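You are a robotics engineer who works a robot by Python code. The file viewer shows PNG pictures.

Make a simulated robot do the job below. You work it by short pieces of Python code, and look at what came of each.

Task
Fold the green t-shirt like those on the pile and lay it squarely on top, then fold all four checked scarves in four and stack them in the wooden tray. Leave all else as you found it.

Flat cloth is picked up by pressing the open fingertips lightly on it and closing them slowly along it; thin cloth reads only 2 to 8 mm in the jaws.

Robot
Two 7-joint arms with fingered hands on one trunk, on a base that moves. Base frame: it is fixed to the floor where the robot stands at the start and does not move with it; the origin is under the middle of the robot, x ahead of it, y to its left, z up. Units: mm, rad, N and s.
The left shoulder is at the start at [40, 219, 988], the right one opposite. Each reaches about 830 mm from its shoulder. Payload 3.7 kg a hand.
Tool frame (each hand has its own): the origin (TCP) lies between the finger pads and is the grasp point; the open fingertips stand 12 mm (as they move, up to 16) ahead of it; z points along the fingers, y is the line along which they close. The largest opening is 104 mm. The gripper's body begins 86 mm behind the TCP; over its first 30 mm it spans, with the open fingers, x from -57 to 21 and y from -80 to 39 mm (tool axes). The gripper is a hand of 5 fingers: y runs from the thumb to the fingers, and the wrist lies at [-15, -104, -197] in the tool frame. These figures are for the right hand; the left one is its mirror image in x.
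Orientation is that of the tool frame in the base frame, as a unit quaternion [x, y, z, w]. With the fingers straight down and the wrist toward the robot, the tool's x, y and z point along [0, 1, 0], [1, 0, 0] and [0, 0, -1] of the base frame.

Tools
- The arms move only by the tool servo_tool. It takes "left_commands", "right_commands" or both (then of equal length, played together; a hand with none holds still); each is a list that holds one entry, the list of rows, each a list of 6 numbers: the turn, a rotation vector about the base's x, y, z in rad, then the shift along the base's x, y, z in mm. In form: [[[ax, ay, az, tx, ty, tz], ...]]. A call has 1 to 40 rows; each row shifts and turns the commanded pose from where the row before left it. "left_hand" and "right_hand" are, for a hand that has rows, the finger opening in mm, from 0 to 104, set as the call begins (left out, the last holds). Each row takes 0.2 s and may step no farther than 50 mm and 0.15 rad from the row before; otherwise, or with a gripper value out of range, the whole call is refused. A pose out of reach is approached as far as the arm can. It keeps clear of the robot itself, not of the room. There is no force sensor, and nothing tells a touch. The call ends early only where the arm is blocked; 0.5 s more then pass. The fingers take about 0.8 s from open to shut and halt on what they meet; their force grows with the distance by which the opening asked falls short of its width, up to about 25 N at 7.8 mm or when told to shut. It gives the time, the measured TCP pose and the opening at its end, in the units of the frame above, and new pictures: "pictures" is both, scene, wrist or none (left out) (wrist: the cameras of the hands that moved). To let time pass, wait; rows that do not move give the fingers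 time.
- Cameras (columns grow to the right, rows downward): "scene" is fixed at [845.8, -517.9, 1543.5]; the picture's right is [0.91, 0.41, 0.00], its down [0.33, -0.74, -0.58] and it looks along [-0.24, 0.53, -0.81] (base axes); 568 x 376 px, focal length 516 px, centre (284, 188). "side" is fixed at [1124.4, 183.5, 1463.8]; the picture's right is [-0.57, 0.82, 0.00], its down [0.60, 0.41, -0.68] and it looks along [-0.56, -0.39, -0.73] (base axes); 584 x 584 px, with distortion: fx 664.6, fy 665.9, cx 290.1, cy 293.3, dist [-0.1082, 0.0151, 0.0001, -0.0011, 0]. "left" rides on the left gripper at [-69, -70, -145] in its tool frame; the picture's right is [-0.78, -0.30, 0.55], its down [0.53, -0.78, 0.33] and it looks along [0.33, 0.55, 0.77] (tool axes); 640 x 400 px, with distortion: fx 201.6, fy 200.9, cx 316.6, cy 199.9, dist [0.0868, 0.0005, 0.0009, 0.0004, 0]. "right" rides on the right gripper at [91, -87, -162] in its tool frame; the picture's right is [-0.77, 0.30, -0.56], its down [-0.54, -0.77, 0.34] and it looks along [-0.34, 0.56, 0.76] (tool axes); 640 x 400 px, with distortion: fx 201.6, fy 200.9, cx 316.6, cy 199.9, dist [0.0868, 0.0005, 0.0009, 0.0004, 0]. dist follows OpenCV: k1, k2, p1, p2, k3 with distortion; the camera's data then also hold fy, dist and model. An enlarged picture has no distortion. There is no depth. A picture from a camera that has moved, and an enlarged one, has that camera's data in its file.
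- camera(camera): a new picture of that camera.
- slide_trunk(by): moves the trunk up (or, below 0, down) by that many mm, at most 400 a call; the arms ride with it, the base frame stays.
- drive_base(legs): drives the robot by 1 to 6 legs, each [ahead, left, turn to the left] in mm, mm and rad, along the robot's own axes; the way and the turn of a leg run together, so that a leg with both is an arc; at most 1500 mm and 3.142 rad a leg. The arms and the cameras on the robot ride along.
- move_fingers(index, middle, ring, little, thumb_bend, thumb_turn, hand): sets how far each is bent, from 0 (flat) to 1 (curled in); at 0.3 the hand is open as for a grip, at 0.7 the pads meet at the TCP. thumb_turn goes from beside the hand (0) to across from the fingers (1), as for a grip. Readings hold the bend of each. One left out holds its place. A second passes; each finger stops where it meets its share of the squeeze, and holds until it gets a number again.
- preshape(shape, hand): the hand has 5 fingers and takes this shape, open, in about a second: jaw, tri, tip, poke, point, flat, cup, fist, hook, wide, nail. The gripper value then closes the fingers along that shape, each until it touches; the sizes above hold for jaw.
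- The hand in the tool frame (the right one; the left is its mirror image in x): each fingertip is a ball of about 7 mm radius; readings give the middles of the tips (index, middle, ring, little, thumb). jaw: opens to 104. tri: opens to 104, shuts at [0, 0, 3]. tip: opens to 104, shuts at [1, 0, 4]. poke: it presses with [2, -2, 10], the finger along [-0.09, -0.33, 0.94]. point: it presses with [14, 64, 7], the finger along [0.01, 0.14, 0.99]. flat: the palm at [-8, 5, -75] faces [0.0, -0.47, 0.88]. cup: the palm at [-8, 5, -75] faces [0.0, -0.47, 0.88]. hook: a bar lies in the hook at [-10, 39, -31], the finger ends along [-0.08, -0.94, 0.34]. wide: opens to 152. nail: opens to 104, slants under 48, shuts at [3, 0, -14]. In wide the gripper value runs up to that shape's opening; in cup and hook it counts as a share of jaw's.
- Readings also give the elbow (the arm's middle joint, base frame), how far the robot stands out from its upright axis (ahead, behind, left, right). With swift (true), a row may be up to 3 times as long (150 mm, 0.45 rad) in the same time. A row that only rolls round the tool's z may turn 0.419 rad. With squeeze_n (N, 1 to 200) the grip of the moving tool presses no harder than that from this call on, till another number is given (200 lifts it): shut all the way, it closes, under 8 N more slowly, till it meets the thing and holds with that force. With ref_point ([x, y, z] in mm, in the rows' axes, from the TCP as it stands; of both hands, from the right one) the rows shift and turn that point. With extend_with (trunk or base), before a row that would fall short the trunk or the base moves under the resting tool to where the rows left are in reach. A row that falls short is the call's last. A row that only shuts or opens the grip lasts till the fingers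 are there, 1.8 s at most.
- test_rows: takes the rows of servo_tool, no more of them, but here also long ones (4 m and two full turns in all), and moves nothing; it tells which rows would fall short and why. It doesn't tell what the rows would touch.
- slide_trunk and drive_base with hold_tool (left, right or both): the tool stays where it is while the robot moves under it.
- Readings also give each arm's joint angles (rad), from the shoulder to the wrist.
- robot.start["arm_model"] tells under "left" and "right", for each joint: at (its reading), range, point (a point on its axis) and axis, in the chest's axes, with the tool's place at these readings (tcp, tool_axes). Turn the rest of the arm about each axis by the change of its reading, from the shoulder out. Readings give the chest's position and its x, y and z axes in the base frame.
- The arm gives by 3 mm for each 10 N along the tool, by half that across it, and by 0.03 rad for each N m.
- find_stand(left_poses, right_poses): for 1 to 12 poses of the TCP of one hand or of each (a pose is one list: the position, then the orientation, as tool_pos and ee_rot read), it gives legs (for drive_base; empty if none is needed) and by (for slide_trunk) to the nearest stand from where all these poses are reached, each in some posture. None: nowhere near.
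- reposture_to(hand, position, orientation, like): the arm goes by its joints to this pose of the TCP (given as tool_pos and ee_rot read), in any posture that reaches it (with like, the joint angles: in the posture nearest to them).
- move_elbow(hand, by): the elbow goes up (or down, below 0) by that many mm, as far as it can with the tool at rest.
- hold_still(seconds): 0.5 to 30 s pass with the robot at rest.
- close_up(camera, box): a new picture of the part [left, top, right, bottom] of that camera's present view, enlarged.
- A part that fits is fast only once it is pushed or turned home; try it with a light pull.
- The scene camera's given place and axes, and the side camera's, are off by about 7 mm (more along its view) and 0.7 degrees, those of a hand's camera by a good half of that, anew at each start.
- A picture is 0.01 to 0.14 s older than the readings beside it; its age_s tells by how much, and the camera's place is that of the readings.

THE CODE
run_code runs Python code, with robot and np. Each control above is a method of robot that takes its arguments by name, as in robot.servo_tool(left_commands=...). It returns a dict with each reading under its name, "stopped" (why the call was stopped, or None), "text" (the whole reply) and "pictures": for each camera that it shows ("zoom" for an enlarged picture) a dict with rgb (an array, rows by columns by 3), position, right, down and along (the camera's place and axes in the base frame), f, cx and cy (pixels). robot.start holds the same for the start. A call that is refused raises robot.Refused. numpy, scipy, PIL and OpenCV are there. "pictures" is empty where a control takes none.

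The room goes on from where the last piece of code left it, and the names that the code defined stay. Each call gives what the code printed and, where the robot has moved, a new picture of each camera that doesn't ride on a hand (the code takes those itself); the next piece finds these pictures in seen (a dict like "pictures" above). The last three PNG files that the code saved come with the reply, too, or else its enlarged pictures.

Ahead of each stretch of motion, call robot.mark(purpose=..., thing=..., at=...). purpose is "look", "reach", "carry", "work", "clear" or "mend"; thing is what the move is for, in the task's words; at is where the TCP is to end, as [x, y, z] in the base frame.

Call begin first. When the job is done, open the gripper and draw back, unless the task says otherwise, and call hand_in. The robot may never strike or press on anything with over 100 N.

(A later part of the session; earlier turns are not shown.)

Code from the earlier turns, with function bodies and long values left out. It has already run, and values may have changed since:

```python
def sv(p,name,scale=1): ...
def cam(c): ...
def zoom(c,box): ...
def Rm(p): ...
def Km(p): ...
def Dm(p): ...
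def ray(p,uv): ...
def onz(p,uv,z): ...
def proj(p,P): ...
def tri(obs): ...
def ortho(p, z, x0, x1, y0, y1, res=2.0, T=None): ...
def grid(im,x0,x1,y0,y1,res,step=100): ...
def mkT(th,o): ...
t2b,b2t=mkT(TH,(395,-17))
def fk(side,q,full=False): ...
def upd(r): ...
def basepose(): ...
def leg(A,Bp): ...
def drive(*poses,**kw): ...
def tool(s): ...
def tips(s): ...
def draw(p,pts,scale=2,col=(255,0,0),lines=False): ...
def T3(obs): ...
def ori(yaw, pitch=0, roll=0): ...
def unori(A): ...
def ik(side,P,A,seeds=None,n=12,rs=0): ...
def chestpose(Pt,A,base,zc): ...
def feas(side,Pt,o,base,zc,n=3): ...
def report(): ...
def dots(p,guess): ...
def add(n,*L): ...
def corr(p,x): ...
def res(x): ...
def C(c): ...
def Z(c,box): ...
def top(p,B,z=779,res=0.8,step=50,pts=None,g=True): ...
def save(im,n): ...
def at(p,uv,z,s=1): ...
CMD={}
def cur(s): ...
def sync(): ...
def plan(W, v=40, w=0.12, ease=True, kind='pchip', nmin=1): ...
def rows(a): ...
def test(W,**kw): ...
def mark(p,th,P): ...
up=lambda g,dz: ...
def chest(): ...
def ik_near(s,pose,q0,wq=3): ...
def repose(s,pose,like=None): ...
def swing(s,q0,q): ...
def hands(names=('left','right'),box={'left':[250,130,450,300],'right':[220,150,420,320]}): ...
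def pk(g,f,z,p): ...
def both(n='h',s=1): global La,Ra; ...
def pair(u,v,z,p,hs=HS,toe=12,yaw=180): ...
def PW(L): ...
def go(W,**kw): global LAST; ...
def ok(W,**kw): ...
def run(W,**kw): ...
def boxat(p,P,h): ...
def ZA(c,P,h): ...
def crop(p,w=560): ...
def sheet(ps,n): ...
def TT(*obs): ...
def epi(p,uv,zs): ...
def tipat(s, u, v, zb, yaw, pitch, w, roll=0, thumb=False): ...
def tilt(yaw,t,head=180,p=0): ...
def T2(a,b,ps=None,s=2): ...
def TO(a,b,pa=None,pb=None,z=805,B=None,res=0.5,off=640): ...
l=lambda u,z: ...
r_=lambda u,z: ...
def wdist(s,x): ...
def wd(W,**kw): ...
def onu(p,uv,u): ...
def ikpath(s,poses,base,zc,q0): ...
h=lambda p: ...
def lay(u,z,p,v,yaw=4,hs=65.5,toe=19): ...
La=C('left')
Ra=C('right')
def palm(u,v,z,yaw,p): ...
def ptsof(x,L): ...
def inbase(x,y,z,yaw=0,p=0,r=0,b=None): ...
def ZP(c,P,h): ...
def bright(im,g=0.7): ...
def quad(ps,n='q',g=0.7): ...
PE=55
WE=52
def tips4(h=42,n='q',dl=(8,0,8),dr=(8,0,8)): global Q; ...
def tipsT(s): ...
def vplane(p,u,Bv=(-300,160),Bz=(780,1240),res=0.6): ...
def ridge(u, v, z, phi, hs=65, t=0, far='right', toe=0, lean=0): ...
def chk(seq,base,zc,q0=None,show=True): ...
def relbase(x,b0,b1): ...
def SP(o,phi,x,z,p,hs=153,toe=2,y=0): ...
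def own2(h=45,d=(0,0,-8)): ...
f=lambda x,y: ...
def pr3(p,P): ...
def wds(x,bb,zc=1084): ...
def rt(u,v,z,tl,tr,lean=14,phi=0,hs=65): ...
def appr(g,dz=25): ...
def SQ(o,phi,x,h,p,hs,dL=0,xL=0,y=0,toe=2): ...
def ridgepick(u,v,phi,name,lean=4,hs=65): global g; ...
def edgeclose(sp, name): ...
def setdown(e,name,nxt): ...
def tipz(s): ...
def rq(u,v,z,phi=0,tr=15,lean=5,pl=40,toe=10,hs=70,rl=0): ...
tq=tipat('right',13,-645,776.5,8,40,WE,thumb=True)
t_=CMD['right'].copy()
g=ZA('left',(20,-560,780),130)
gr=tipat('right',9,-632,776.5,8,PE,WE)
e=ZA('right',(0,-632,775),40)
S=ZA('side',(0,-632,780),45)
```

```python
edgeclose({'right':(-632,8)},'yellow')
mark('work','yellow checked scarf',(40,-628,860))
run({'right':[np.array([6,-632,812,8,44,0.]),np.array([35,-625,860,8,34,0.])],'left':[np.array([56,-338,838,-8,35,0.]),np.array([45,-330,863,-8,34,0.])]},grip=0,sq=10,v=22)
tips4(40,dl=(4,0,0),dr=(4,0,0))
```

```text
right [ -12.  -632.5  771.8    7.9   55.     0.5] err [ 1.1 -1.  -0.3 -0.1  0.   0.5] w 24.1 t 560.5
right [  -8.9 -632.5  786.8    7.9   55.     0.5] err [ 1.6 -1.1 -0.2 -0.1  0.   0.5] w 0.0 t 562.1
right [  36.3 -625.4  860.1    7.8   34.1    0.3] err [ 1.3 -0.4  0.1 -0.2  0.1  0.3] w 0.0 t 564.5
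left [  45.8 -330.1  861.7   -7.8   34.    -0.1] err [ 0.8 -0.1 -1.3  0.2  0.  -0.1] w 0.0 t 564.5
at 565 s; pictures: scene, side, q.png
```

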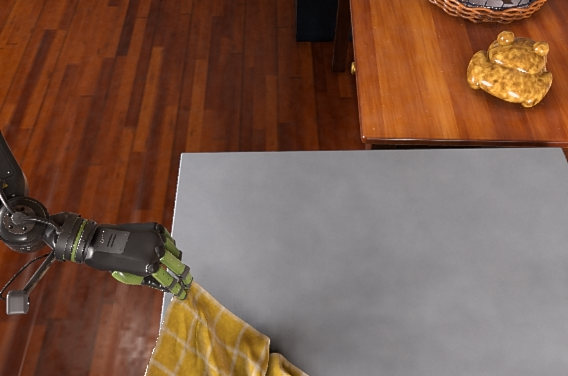

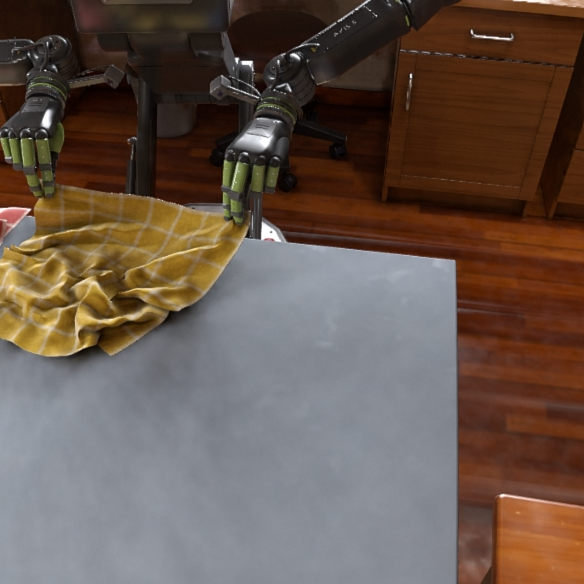

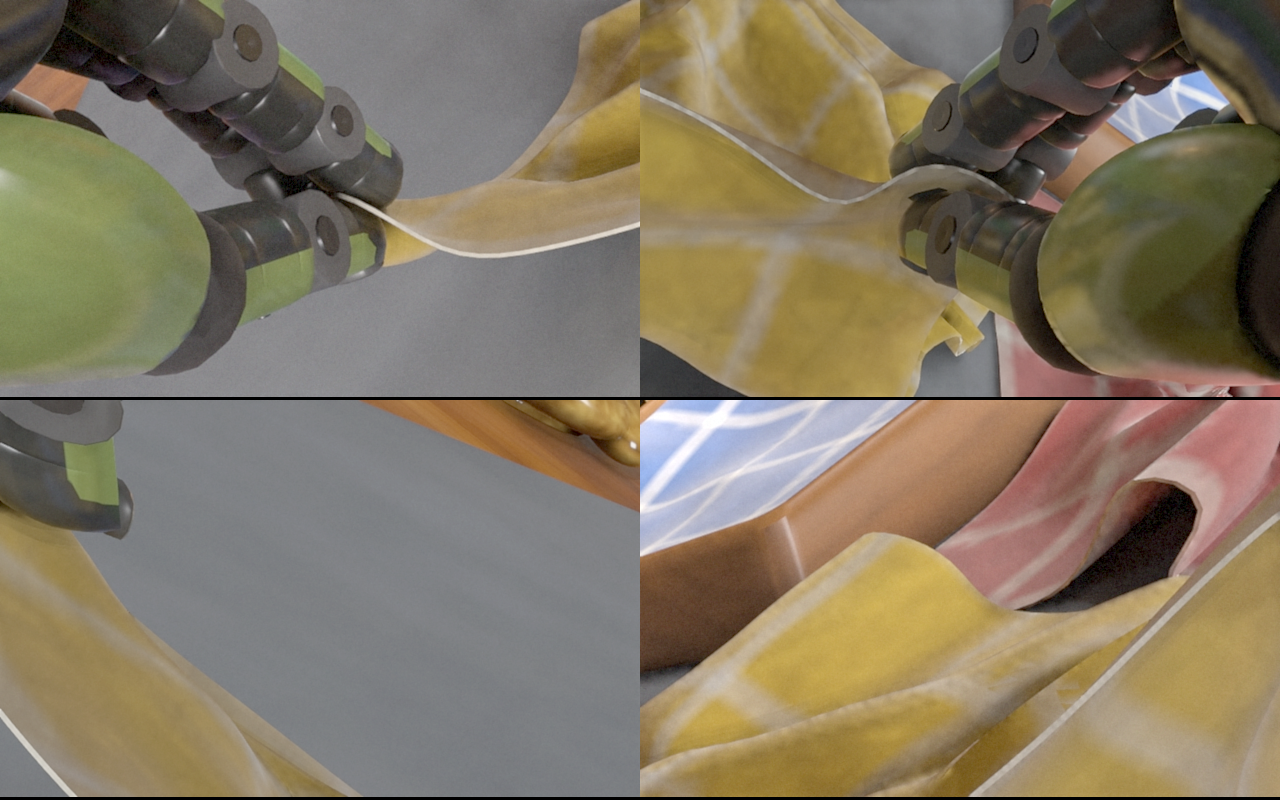

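```python
vc=-470;o=(0,vc)
path=[SQ(o,0,*t,150) for t in [(60,387,20),(-55,372,8),(-58,330,8),(-45,292,9),(15,272,15),(135,222,24),(247,168,31),(205,164,28),(150,146,26),(100,93,25),(60,54,26),(28,21,27)]]
for B in [basepose(),(-450,-520,8),(-430,-530,8),(-410,-540,10)]:
    print(B,[wds(p,B) for p in path])
```

```text
[-448.2 -590.1    8.1] [[416, 393], [364, 353], [334, 323], [319, 305], [339, 319], [411, 379], [503, 465], [467, 431], [419, 386], [378, 350], [350, 328], [334, 318]]
(-450, -520, 8) [[411, 372], [359, 328], [329, 296], [313, 277], [334, 292], [406, 357], [500, 448], [464, 413], [414, 365], [373, 327], [344, 303], [328, 291]]
(-430, -530, 8) [[395, 360], [345, 320], [313, 287], [296, 266], [315, 279], [387, 341], [480, 430], [444, 396], [394, 348], [354, 311], [326, 289], [310, 279]]
(-410, -540, 10) [[386, 343], [337, 308], [305, 274], [286, 251], [305, 260], [375, 318], [468, 406], [432, 371], [382, 325], [342, 289], [315, 269], [300, 262]]
at 565 s; pictures: none, as the robot has not moved
```

```python
h1=SQ(o,0,55,200,28,149,toe=5);h2=SQ(o,0,60,387,20,150,toe=4)
mark('work','yellow checked scarf',h2[0])
run(PW([h1,h2]),v=30)
robot.hold_still(seconds=0.7)
S=ZA('side',(60,vc,980),260)
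Sc=C('scene');Sd=C('side');both()
save(np.hstack([vplane(Sd,66,Bv=(-700,-250),Bz=(770,1200),res=0.7),vplane(La,66,Bv=(-700,-250),Bz=(770,1200),res=0.7)]),'t')
```

```text
left [  59.6 -320.4 1168.    -4.    19.8    0. ] err [-0.4 -0.4  0.  -0.  -0.2  0. ] w 0.0 t 568.2
right [  61.  -621.3 1164.2    4.2   20.3   -0.1] err [ 1.  -1.3 -0.8  0.2  0.3 -0.1] w 0.0 t 568.2
at 570 s; pictures: scene, side, h.png, t.png
```

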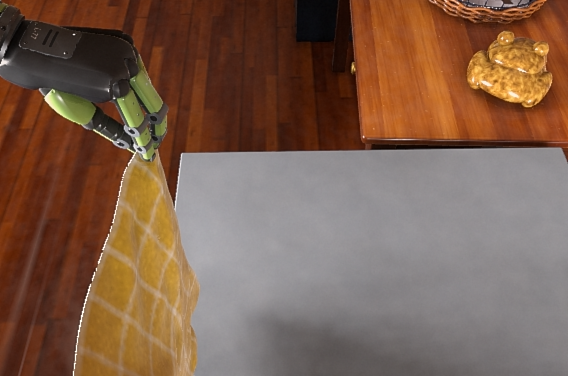

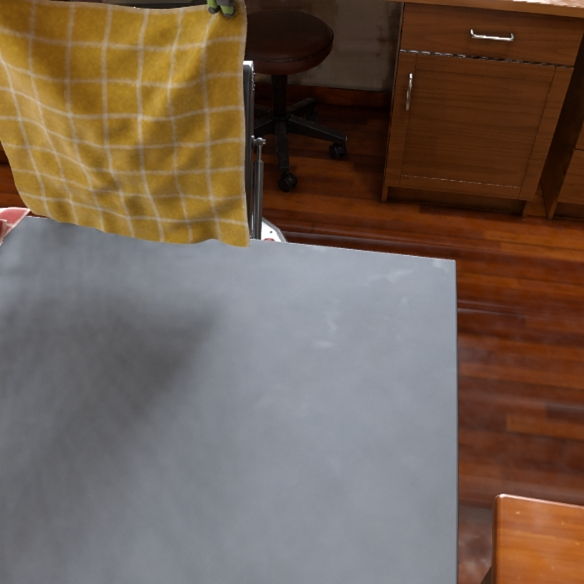

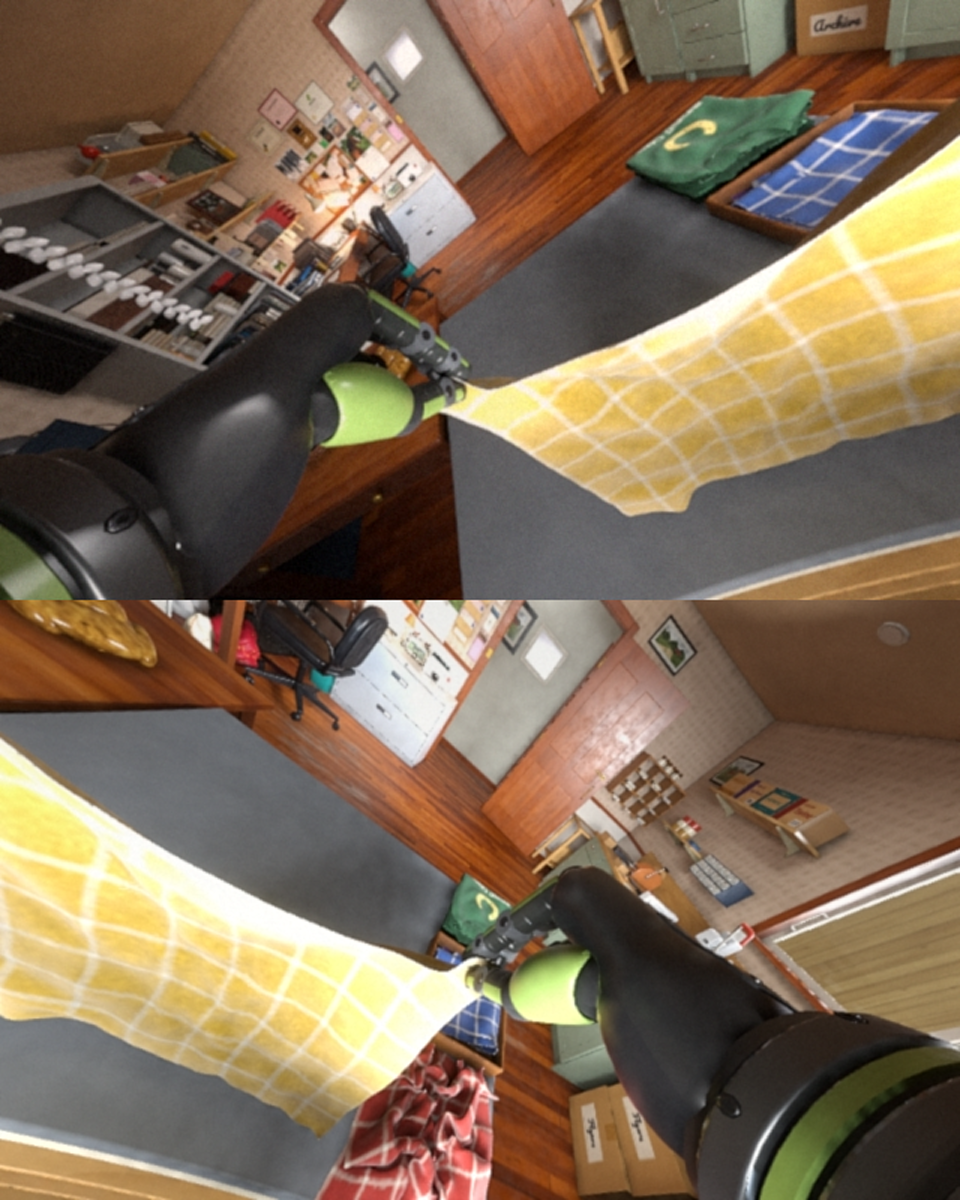

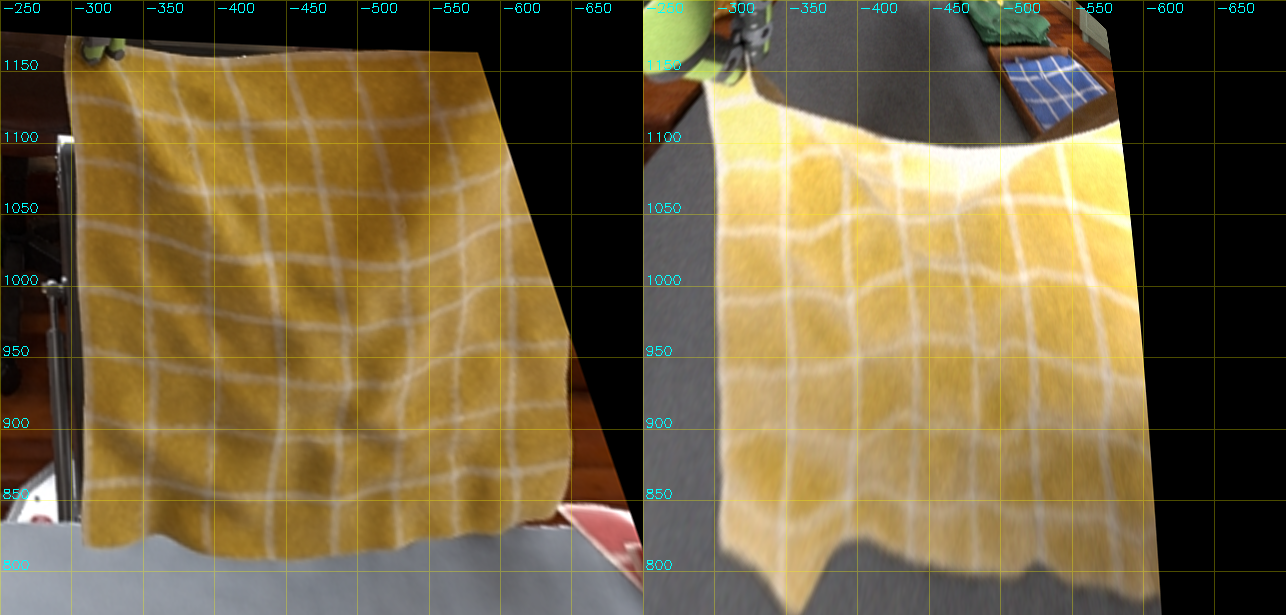

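```python
print(TT((Sd,(250,246)),(La,(420,343))))
zs=ZA('side',(50,-630,825),40);zr=ZA('right',(50,-630,825),50);zl=ZA('left',(60,-310,820),50);zs2=ZA('side',(60,-310,820),40)
quad([zs,zs2,zr,zl],'q',0.8)
```

```text
(array([  66. , -306.6,  819.4]), [0.1, 0.1])
at 570 s; pictures: q.png
```

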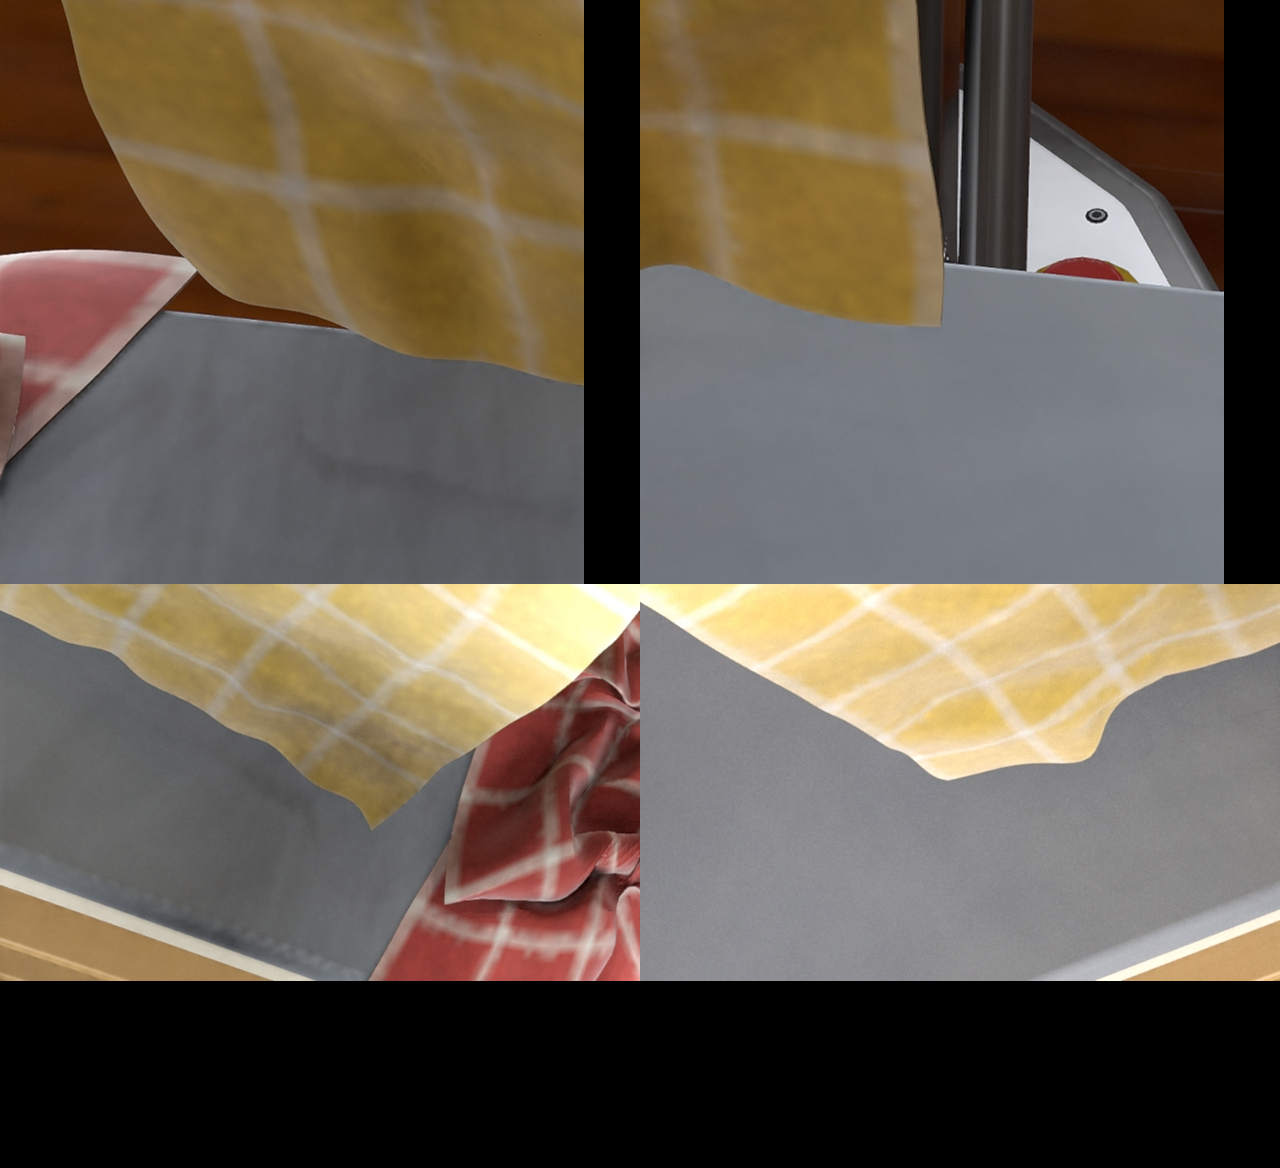

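```python
HS=152
path=[SQ(o,0,*t,HS) for t in [(-55,372,8),(-58,330,8),(-45,292,9),(30,272,15),(140,224,24),(236,170,31)]]
mark('work','yellow checked scarf',path[-1][0])
run(PW(path),v=24)
Sd=C('side');both()
Bq=(-30,300,-700,-250)
save(np.hstack([top(La,Bq,z=779,res=0.7),top(Ra,Bq,z=779,res=0.7)]),'t')
```

```text
left [ 235.7 -318.1  950.4   -2.1   30.7   -0.3] err [-0.3 -0.1 -0.6 -0.1 -0.3 -0.3] w 0.0 t 575.4
right [ 238.2 -622.1  947.3    2.2   30.9   -0.2] err [ 2.2 -0.1 -0.7  0.2 -0.1 -0.2] w 0.0 t 575.4
at 576 s; pictures: scene, side, h.png, t.png
```

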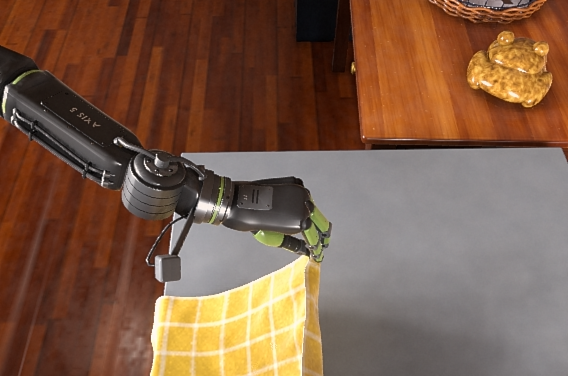

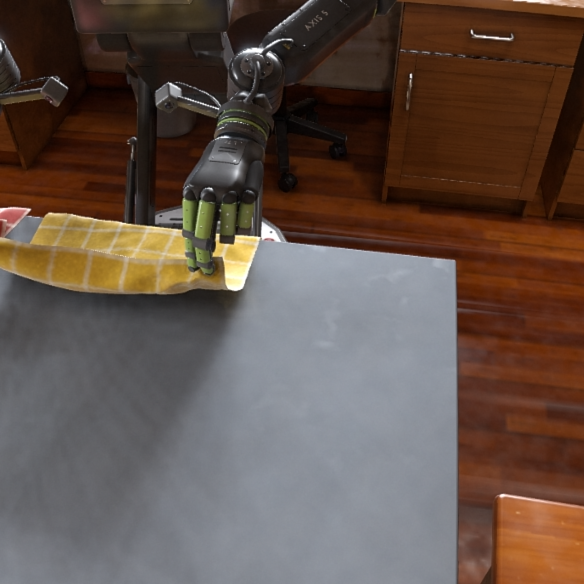

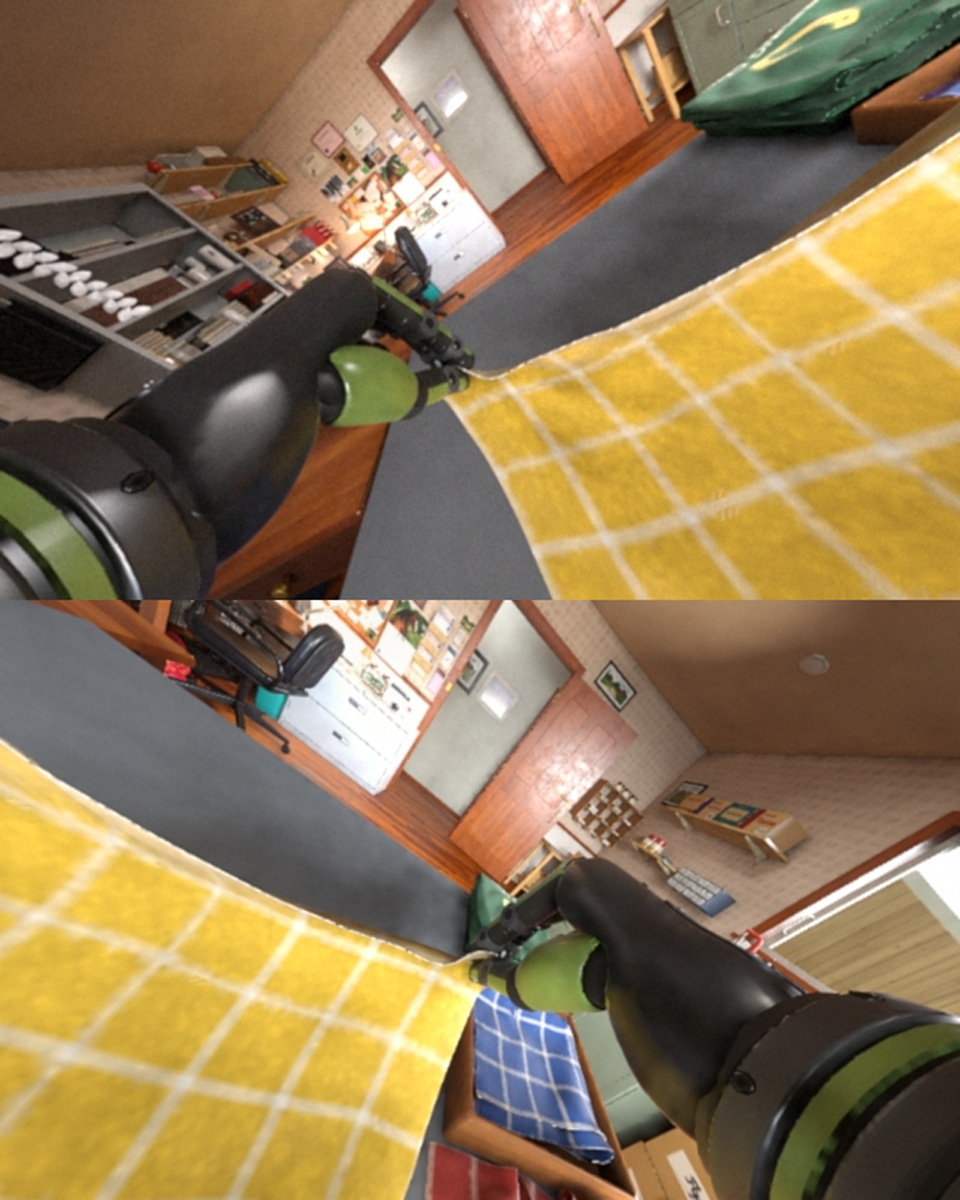

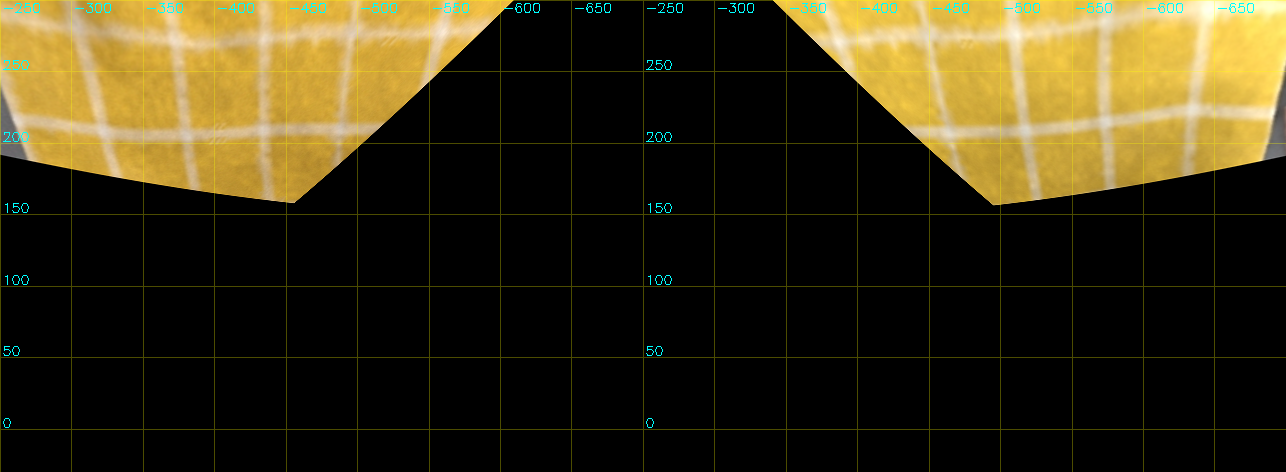

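```python
S=ZA('side',(20,-470,780),130);Sc=ZA('scene',(40,-340,780),70)
save(np.vstack([top(S,(-50,110,-700,-250),z=779,res=0.4,step=20),top(Sc,(-50,110,-700,-250),z=779,res=0.4,step=20)]),'t')
```

```text
at 576 s; pictures: t.png
```

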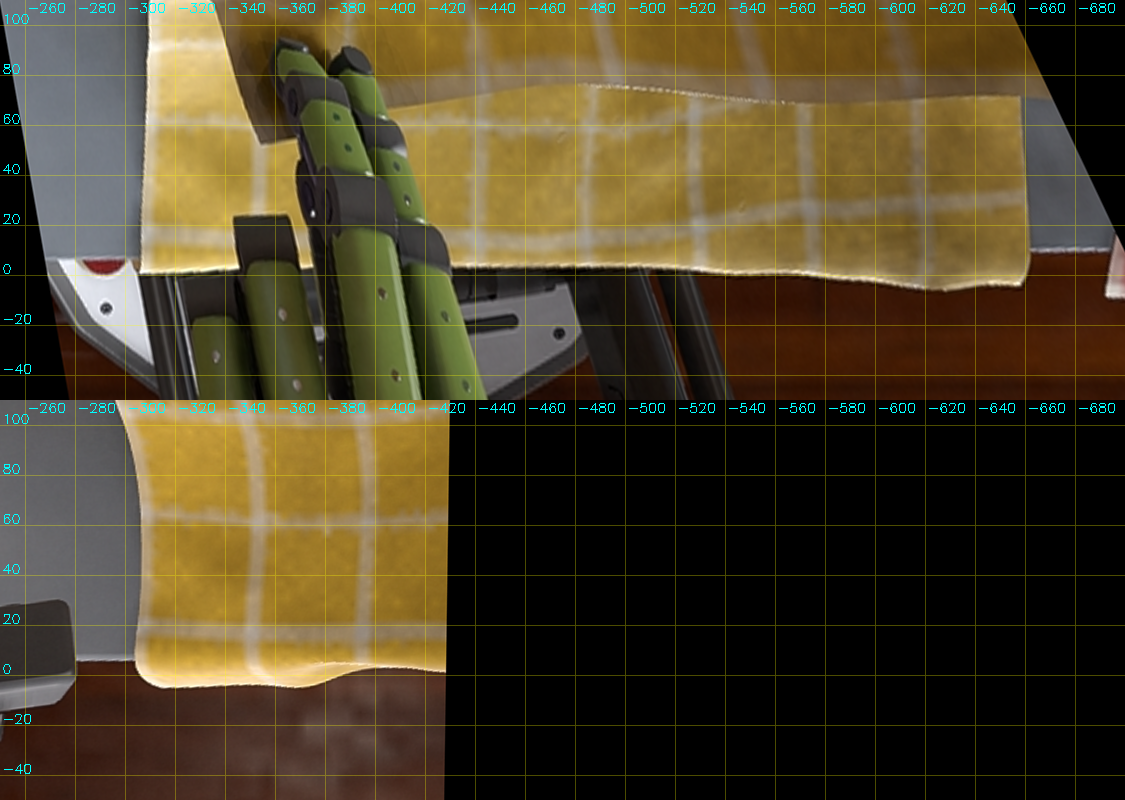

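```python
run(PW([SQ(o,0,268,169,31,HS,xL=13,dL=2)]),v=16)
S=ZA('side',(20,-470,780),130);Sc=ZA('scene',(40,-340,780),70)
save(np.vstack([top(S,(-50,110,-700,-250),z=779,res=0.4,step=20),top(Sc,(-50,110,-700,-250),z=779,res=0.4,step=20)]),'t')
```

```text
left [ 281.6 -318.7  951.    -2.4   31.     0.3] err [ 0.6 -0.7 -1.  -0.4  0.   0.3] w 0.0 t 577.7
right [ 269.7 -623.1  947.2    2.2   30.9   -0.2] err [ 1.7 -1.1  0.2  0.2 -0.1 -0.2] w 0.0 t 577.7
at 578 s; pictures: scene, side, t.png
```

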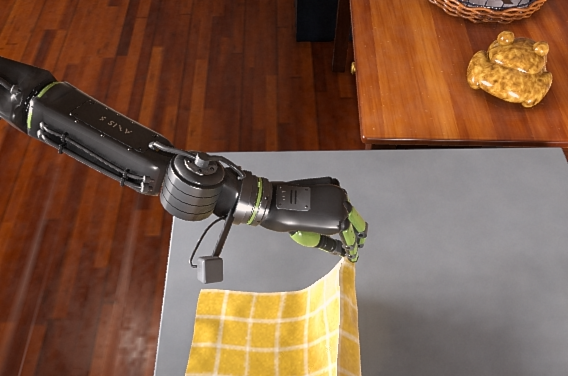

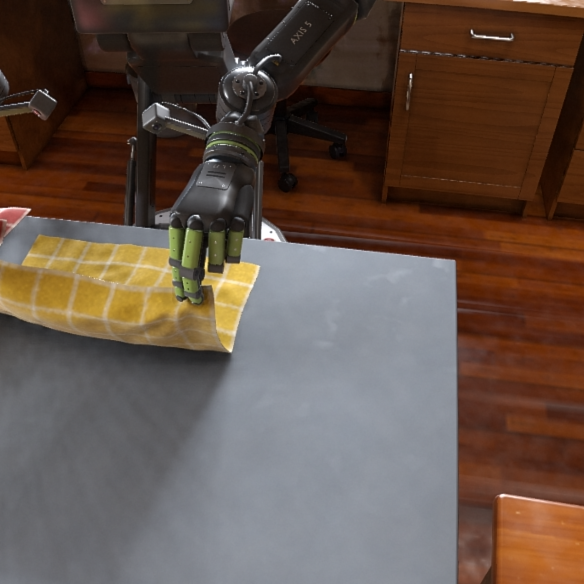

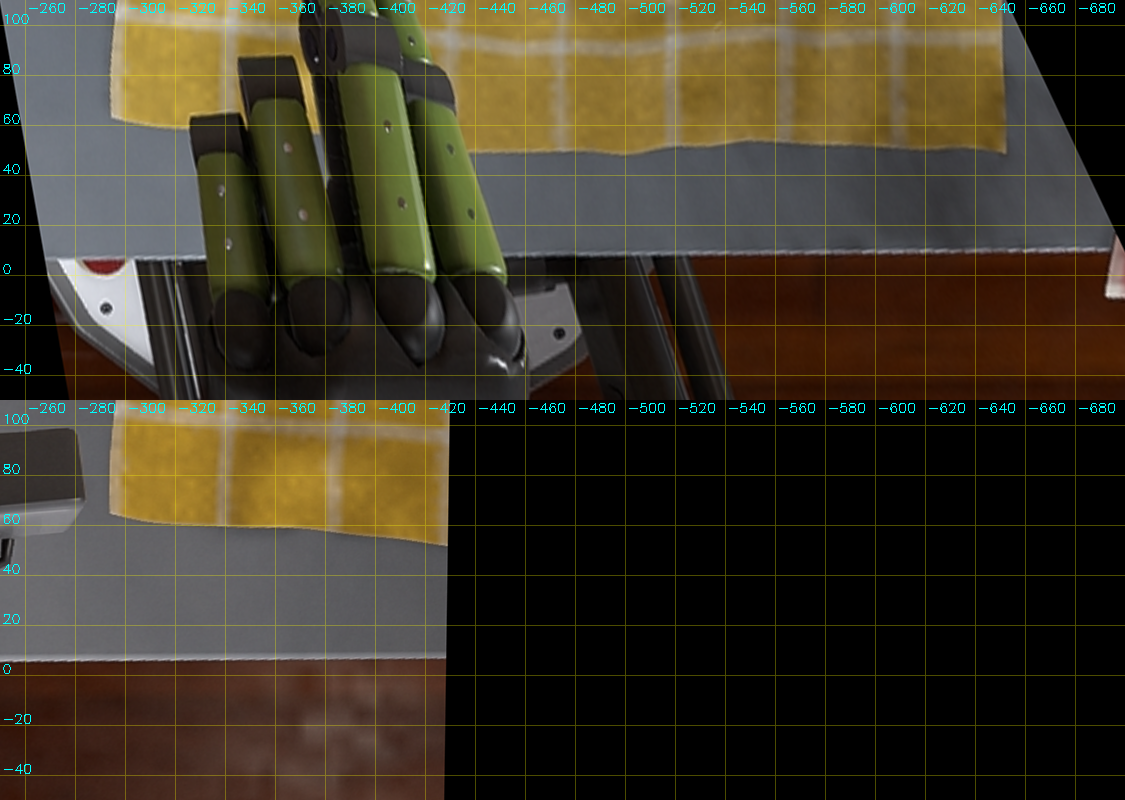

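```python
o2=(54,-473)
path=[SQ(o2,0,*t,HS,xL=10) for t in [(188,164,28),(136,146,26),(82,93,25),(44,54,26)]]
mark('work','yellow checked scarf',path[-1][0])
run(PW(path),v=22)
S=ZA('side',(130,-470,780),150);both()
Bq=(10,270,-690,-260)
save(np.vstack([top(S,Bq,z=779,res=0.45,step=20)]),'t')
a=ZA('left',(70,-318,795),50);b=ZA('right',(60,-625,795),50)
quad([a,b],'q',0.8)
```

```text
left [ 107.  -321.1  834.5   -1.7   25.8   -0.1] err [-1.  -0.1 -0.5  0.3 -0.2 -0.1] w 0.0 t 580.5
right [  99.7 -625.5  832.3    2.1   26.1    0.1] err [ 1.7 -0.5  0.3  0.1  0.1  0.1] w 0.0 t 580.5
at 581 s; pictures: scene, side, h.png, t.png, q.png
```

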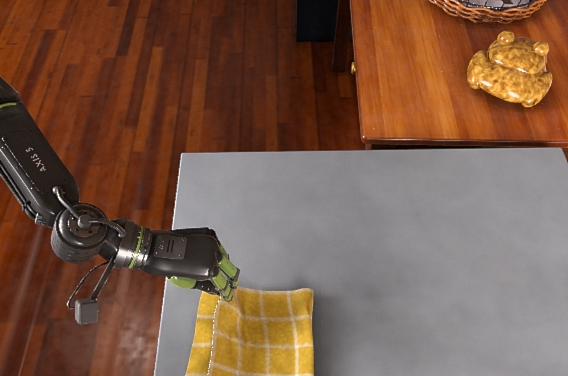

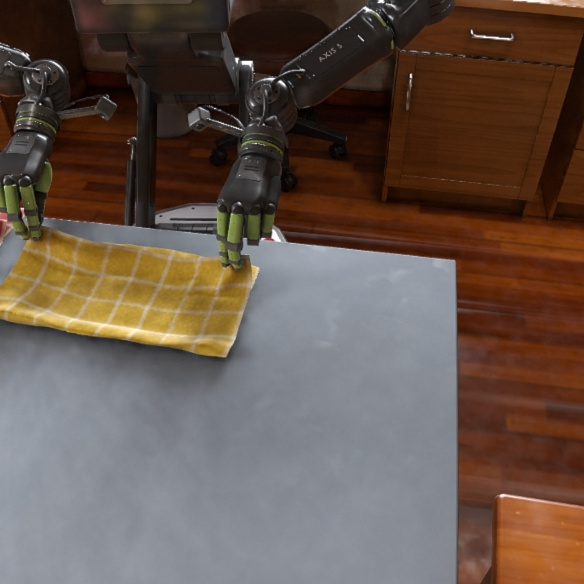

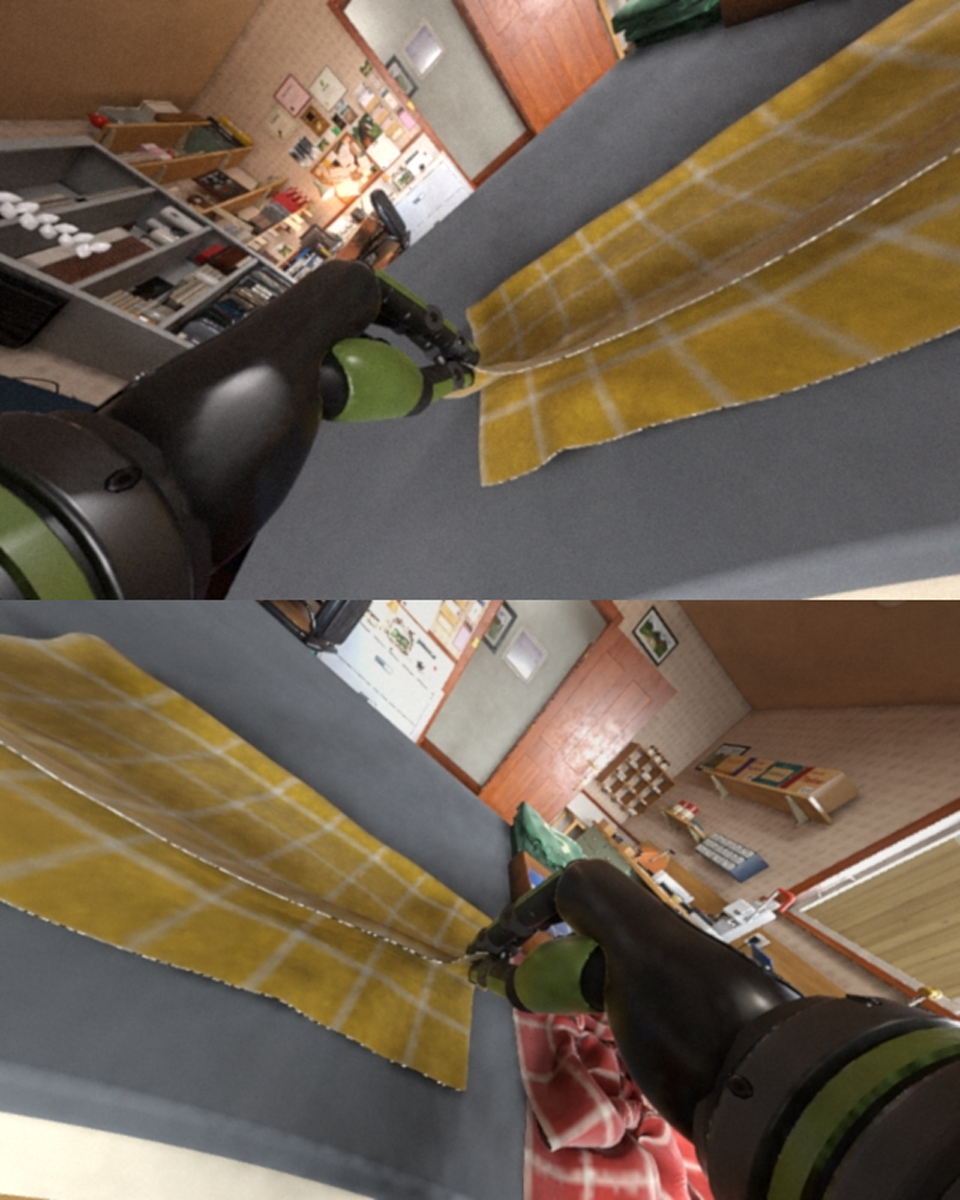

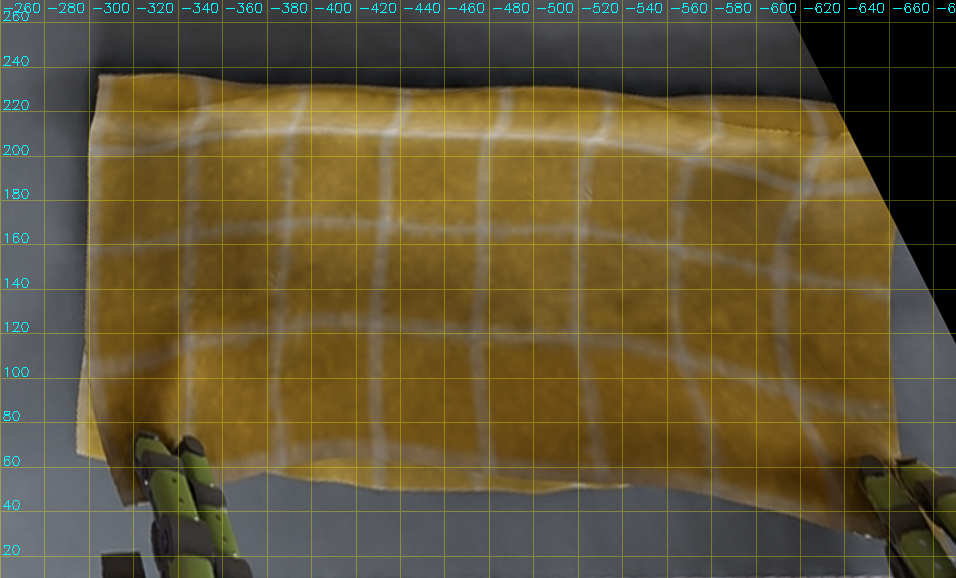

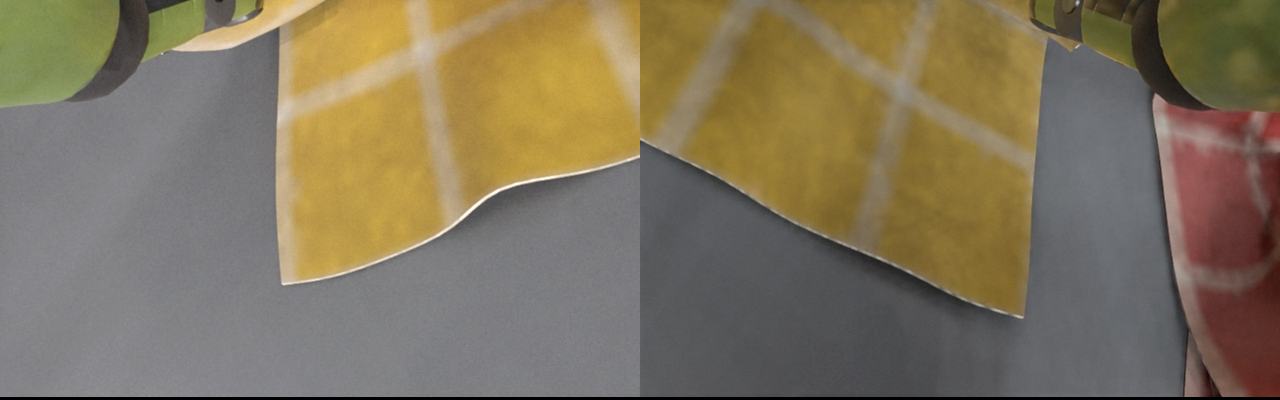

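```python
print('lowL',b2t(onz(a,np.array((283,284.)),779)).round(1),'lowR',b2t(onz(b,np.array((384,318.)),779)).round(1))
def sp(uv,B=Bq,res=0.45,z=779): return proj(S,t2b([B[1]-uv[1]*res,B[3]-uv[0]*res,z]))[0]
print('topL',TT((a,(172,48)),(S,sp((123,505)))))
print('lowL side',Bq[1]-453*.45,Bq[3]-77*.45)
save(np.hstack([top(La,(20,140,-560,-280),z=779,res=0.45,step=20),top(Ra,(20,140,-680,-400),z=779,res=0.45,step=20)]),'t')
Sc=ZA('scene',(90,-320,810),45);Sr=ZA('side',(90,-625,820),35)
quad([Sc,Sr],'q',0.8)
```

```text
lowL [[  68.1 -295.1  779. ]] lowR [[  53.6 -656.   779. ]]
topL (array([  96. , -303.7,  829.3]), [2.4, 2.4])
lowL side 66.15 -294.65
at 581 s; pictures: t.png, q.png
```

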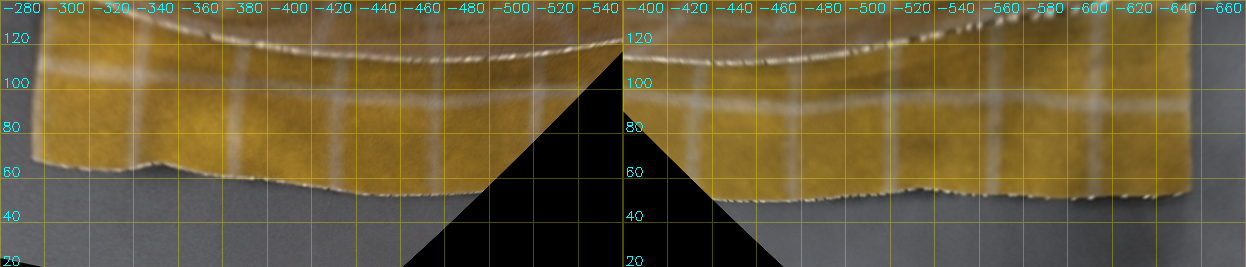

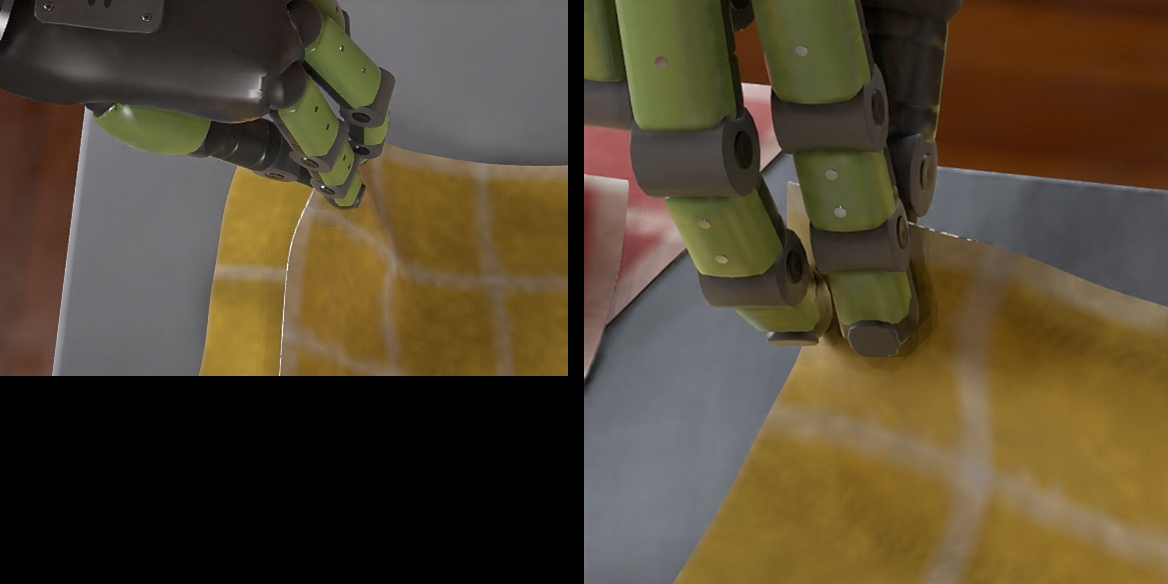

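```python
print('topR',TT((b,(437,49)),(Sr,(790-584,183))),cur('right'),cur('left'))
a2=ZA('left',(100,-312,830),22);b2=ZA('right',(95,-632,830),22);Sl=ZA('side',(100,-315,830),35)
quad([a2,b2,Sl,Sr],'q',0.7)
```

```text
topR (array([  82.8, -634. ,  834. ]), [7.5, 7.5]) [  99.7 -625.5  832.3    2.1   26.1    0.1] [ 107.  -321.1  834.5   -1.7   25.8   -0.1]
at 581 s; pictures: q.png
```

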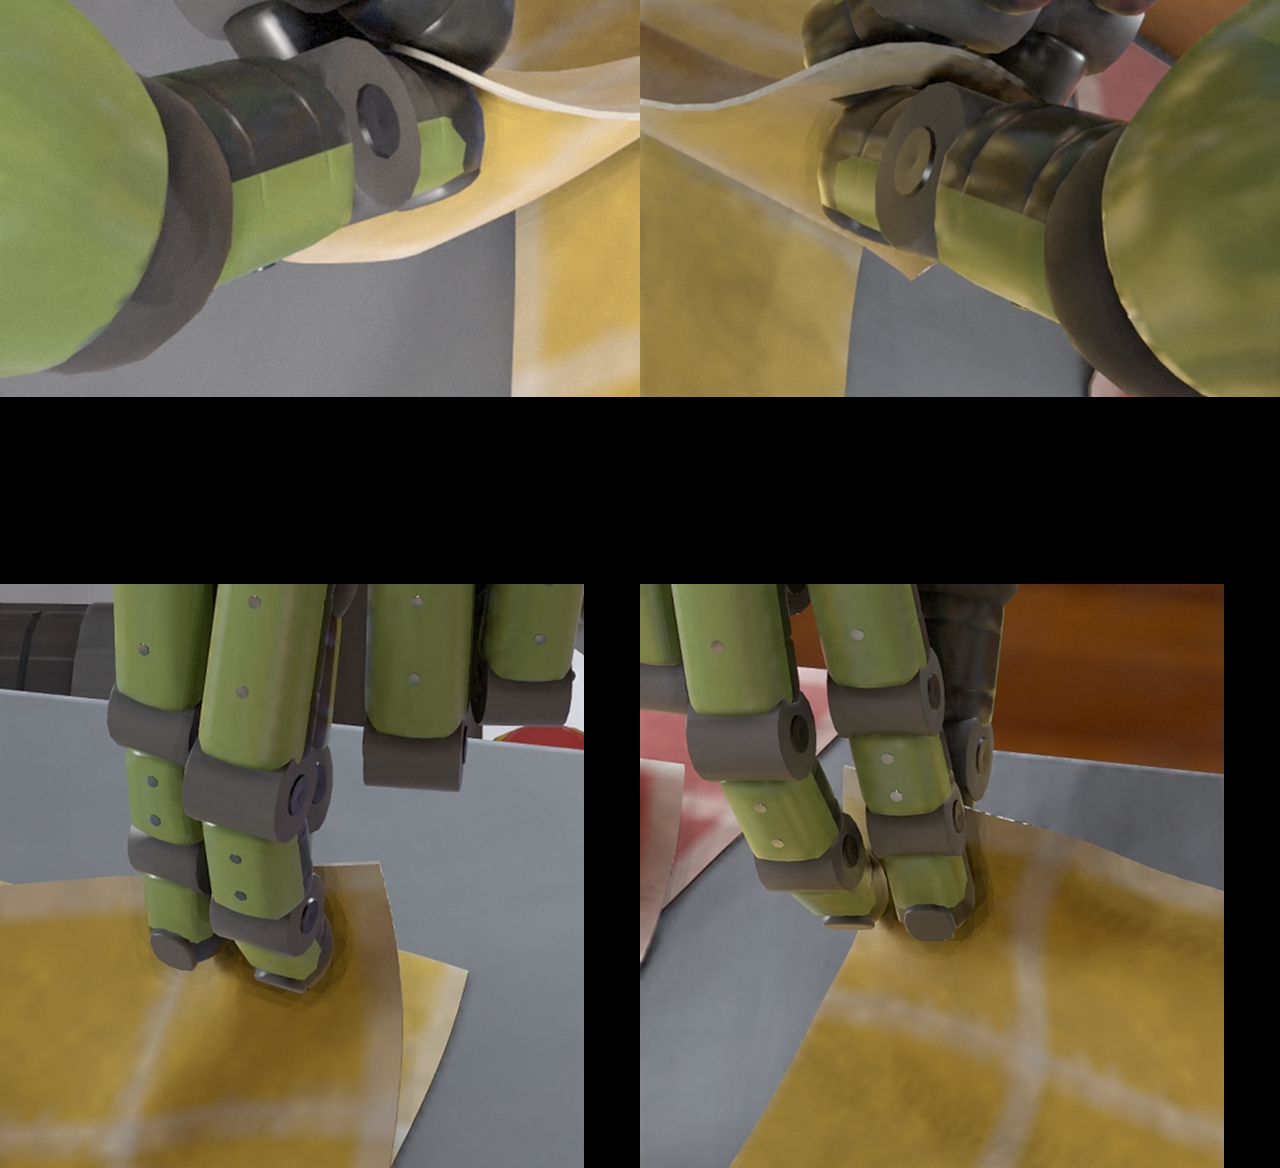

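```python
e=(np.array([70,-321.5,801,-2,27,0.]),np.array([56,-629,798,2,27,0.]))
BS=(-395,-520,11);b0=basepose()
hl=np.array([40,-440,900,0,30,0.]);hr=np.array([190,-500,915,78,2,-3.])
nxt=(relbase(hl,BS,b0),relbase(hr,BS,b0));print(nxt)
mark('work','yellow checked scarf',e[0]);run(PW([e]),v=18)
a=ZA('left',(62,-325,785),55);b=ZA('right',(50,-625,785),55);S=ZA('side',(130,-470,780),150)
quad([a,b],'q',0.8)
save(np.vstack([top(S,Bq,z=779,res=0.45,step=20)]),'t')
both()
```

```text
(array([  -9.8, -531.9,  900. ,   -2.9,   30. ,    0. ]), array([ 137.1, -599.3,  915. ,   75.1,    2. ,   -3. ]))
left [  69.7 -322.1  800.2   -1.9   26.7   -0.2] err [-0.3 -0.6 -0.8  0.1 -0.3 -0.2] w 0.0 t 582.5
right [  57.3 -629.6  798.7    2.1   27.    -0.1] err [ 1.3 -0.6  0.7  0.1  0.  -0.1] w 0.0 t 582.5
at 583 s; pictures: scene, side, q.png, t.png, h.png
```

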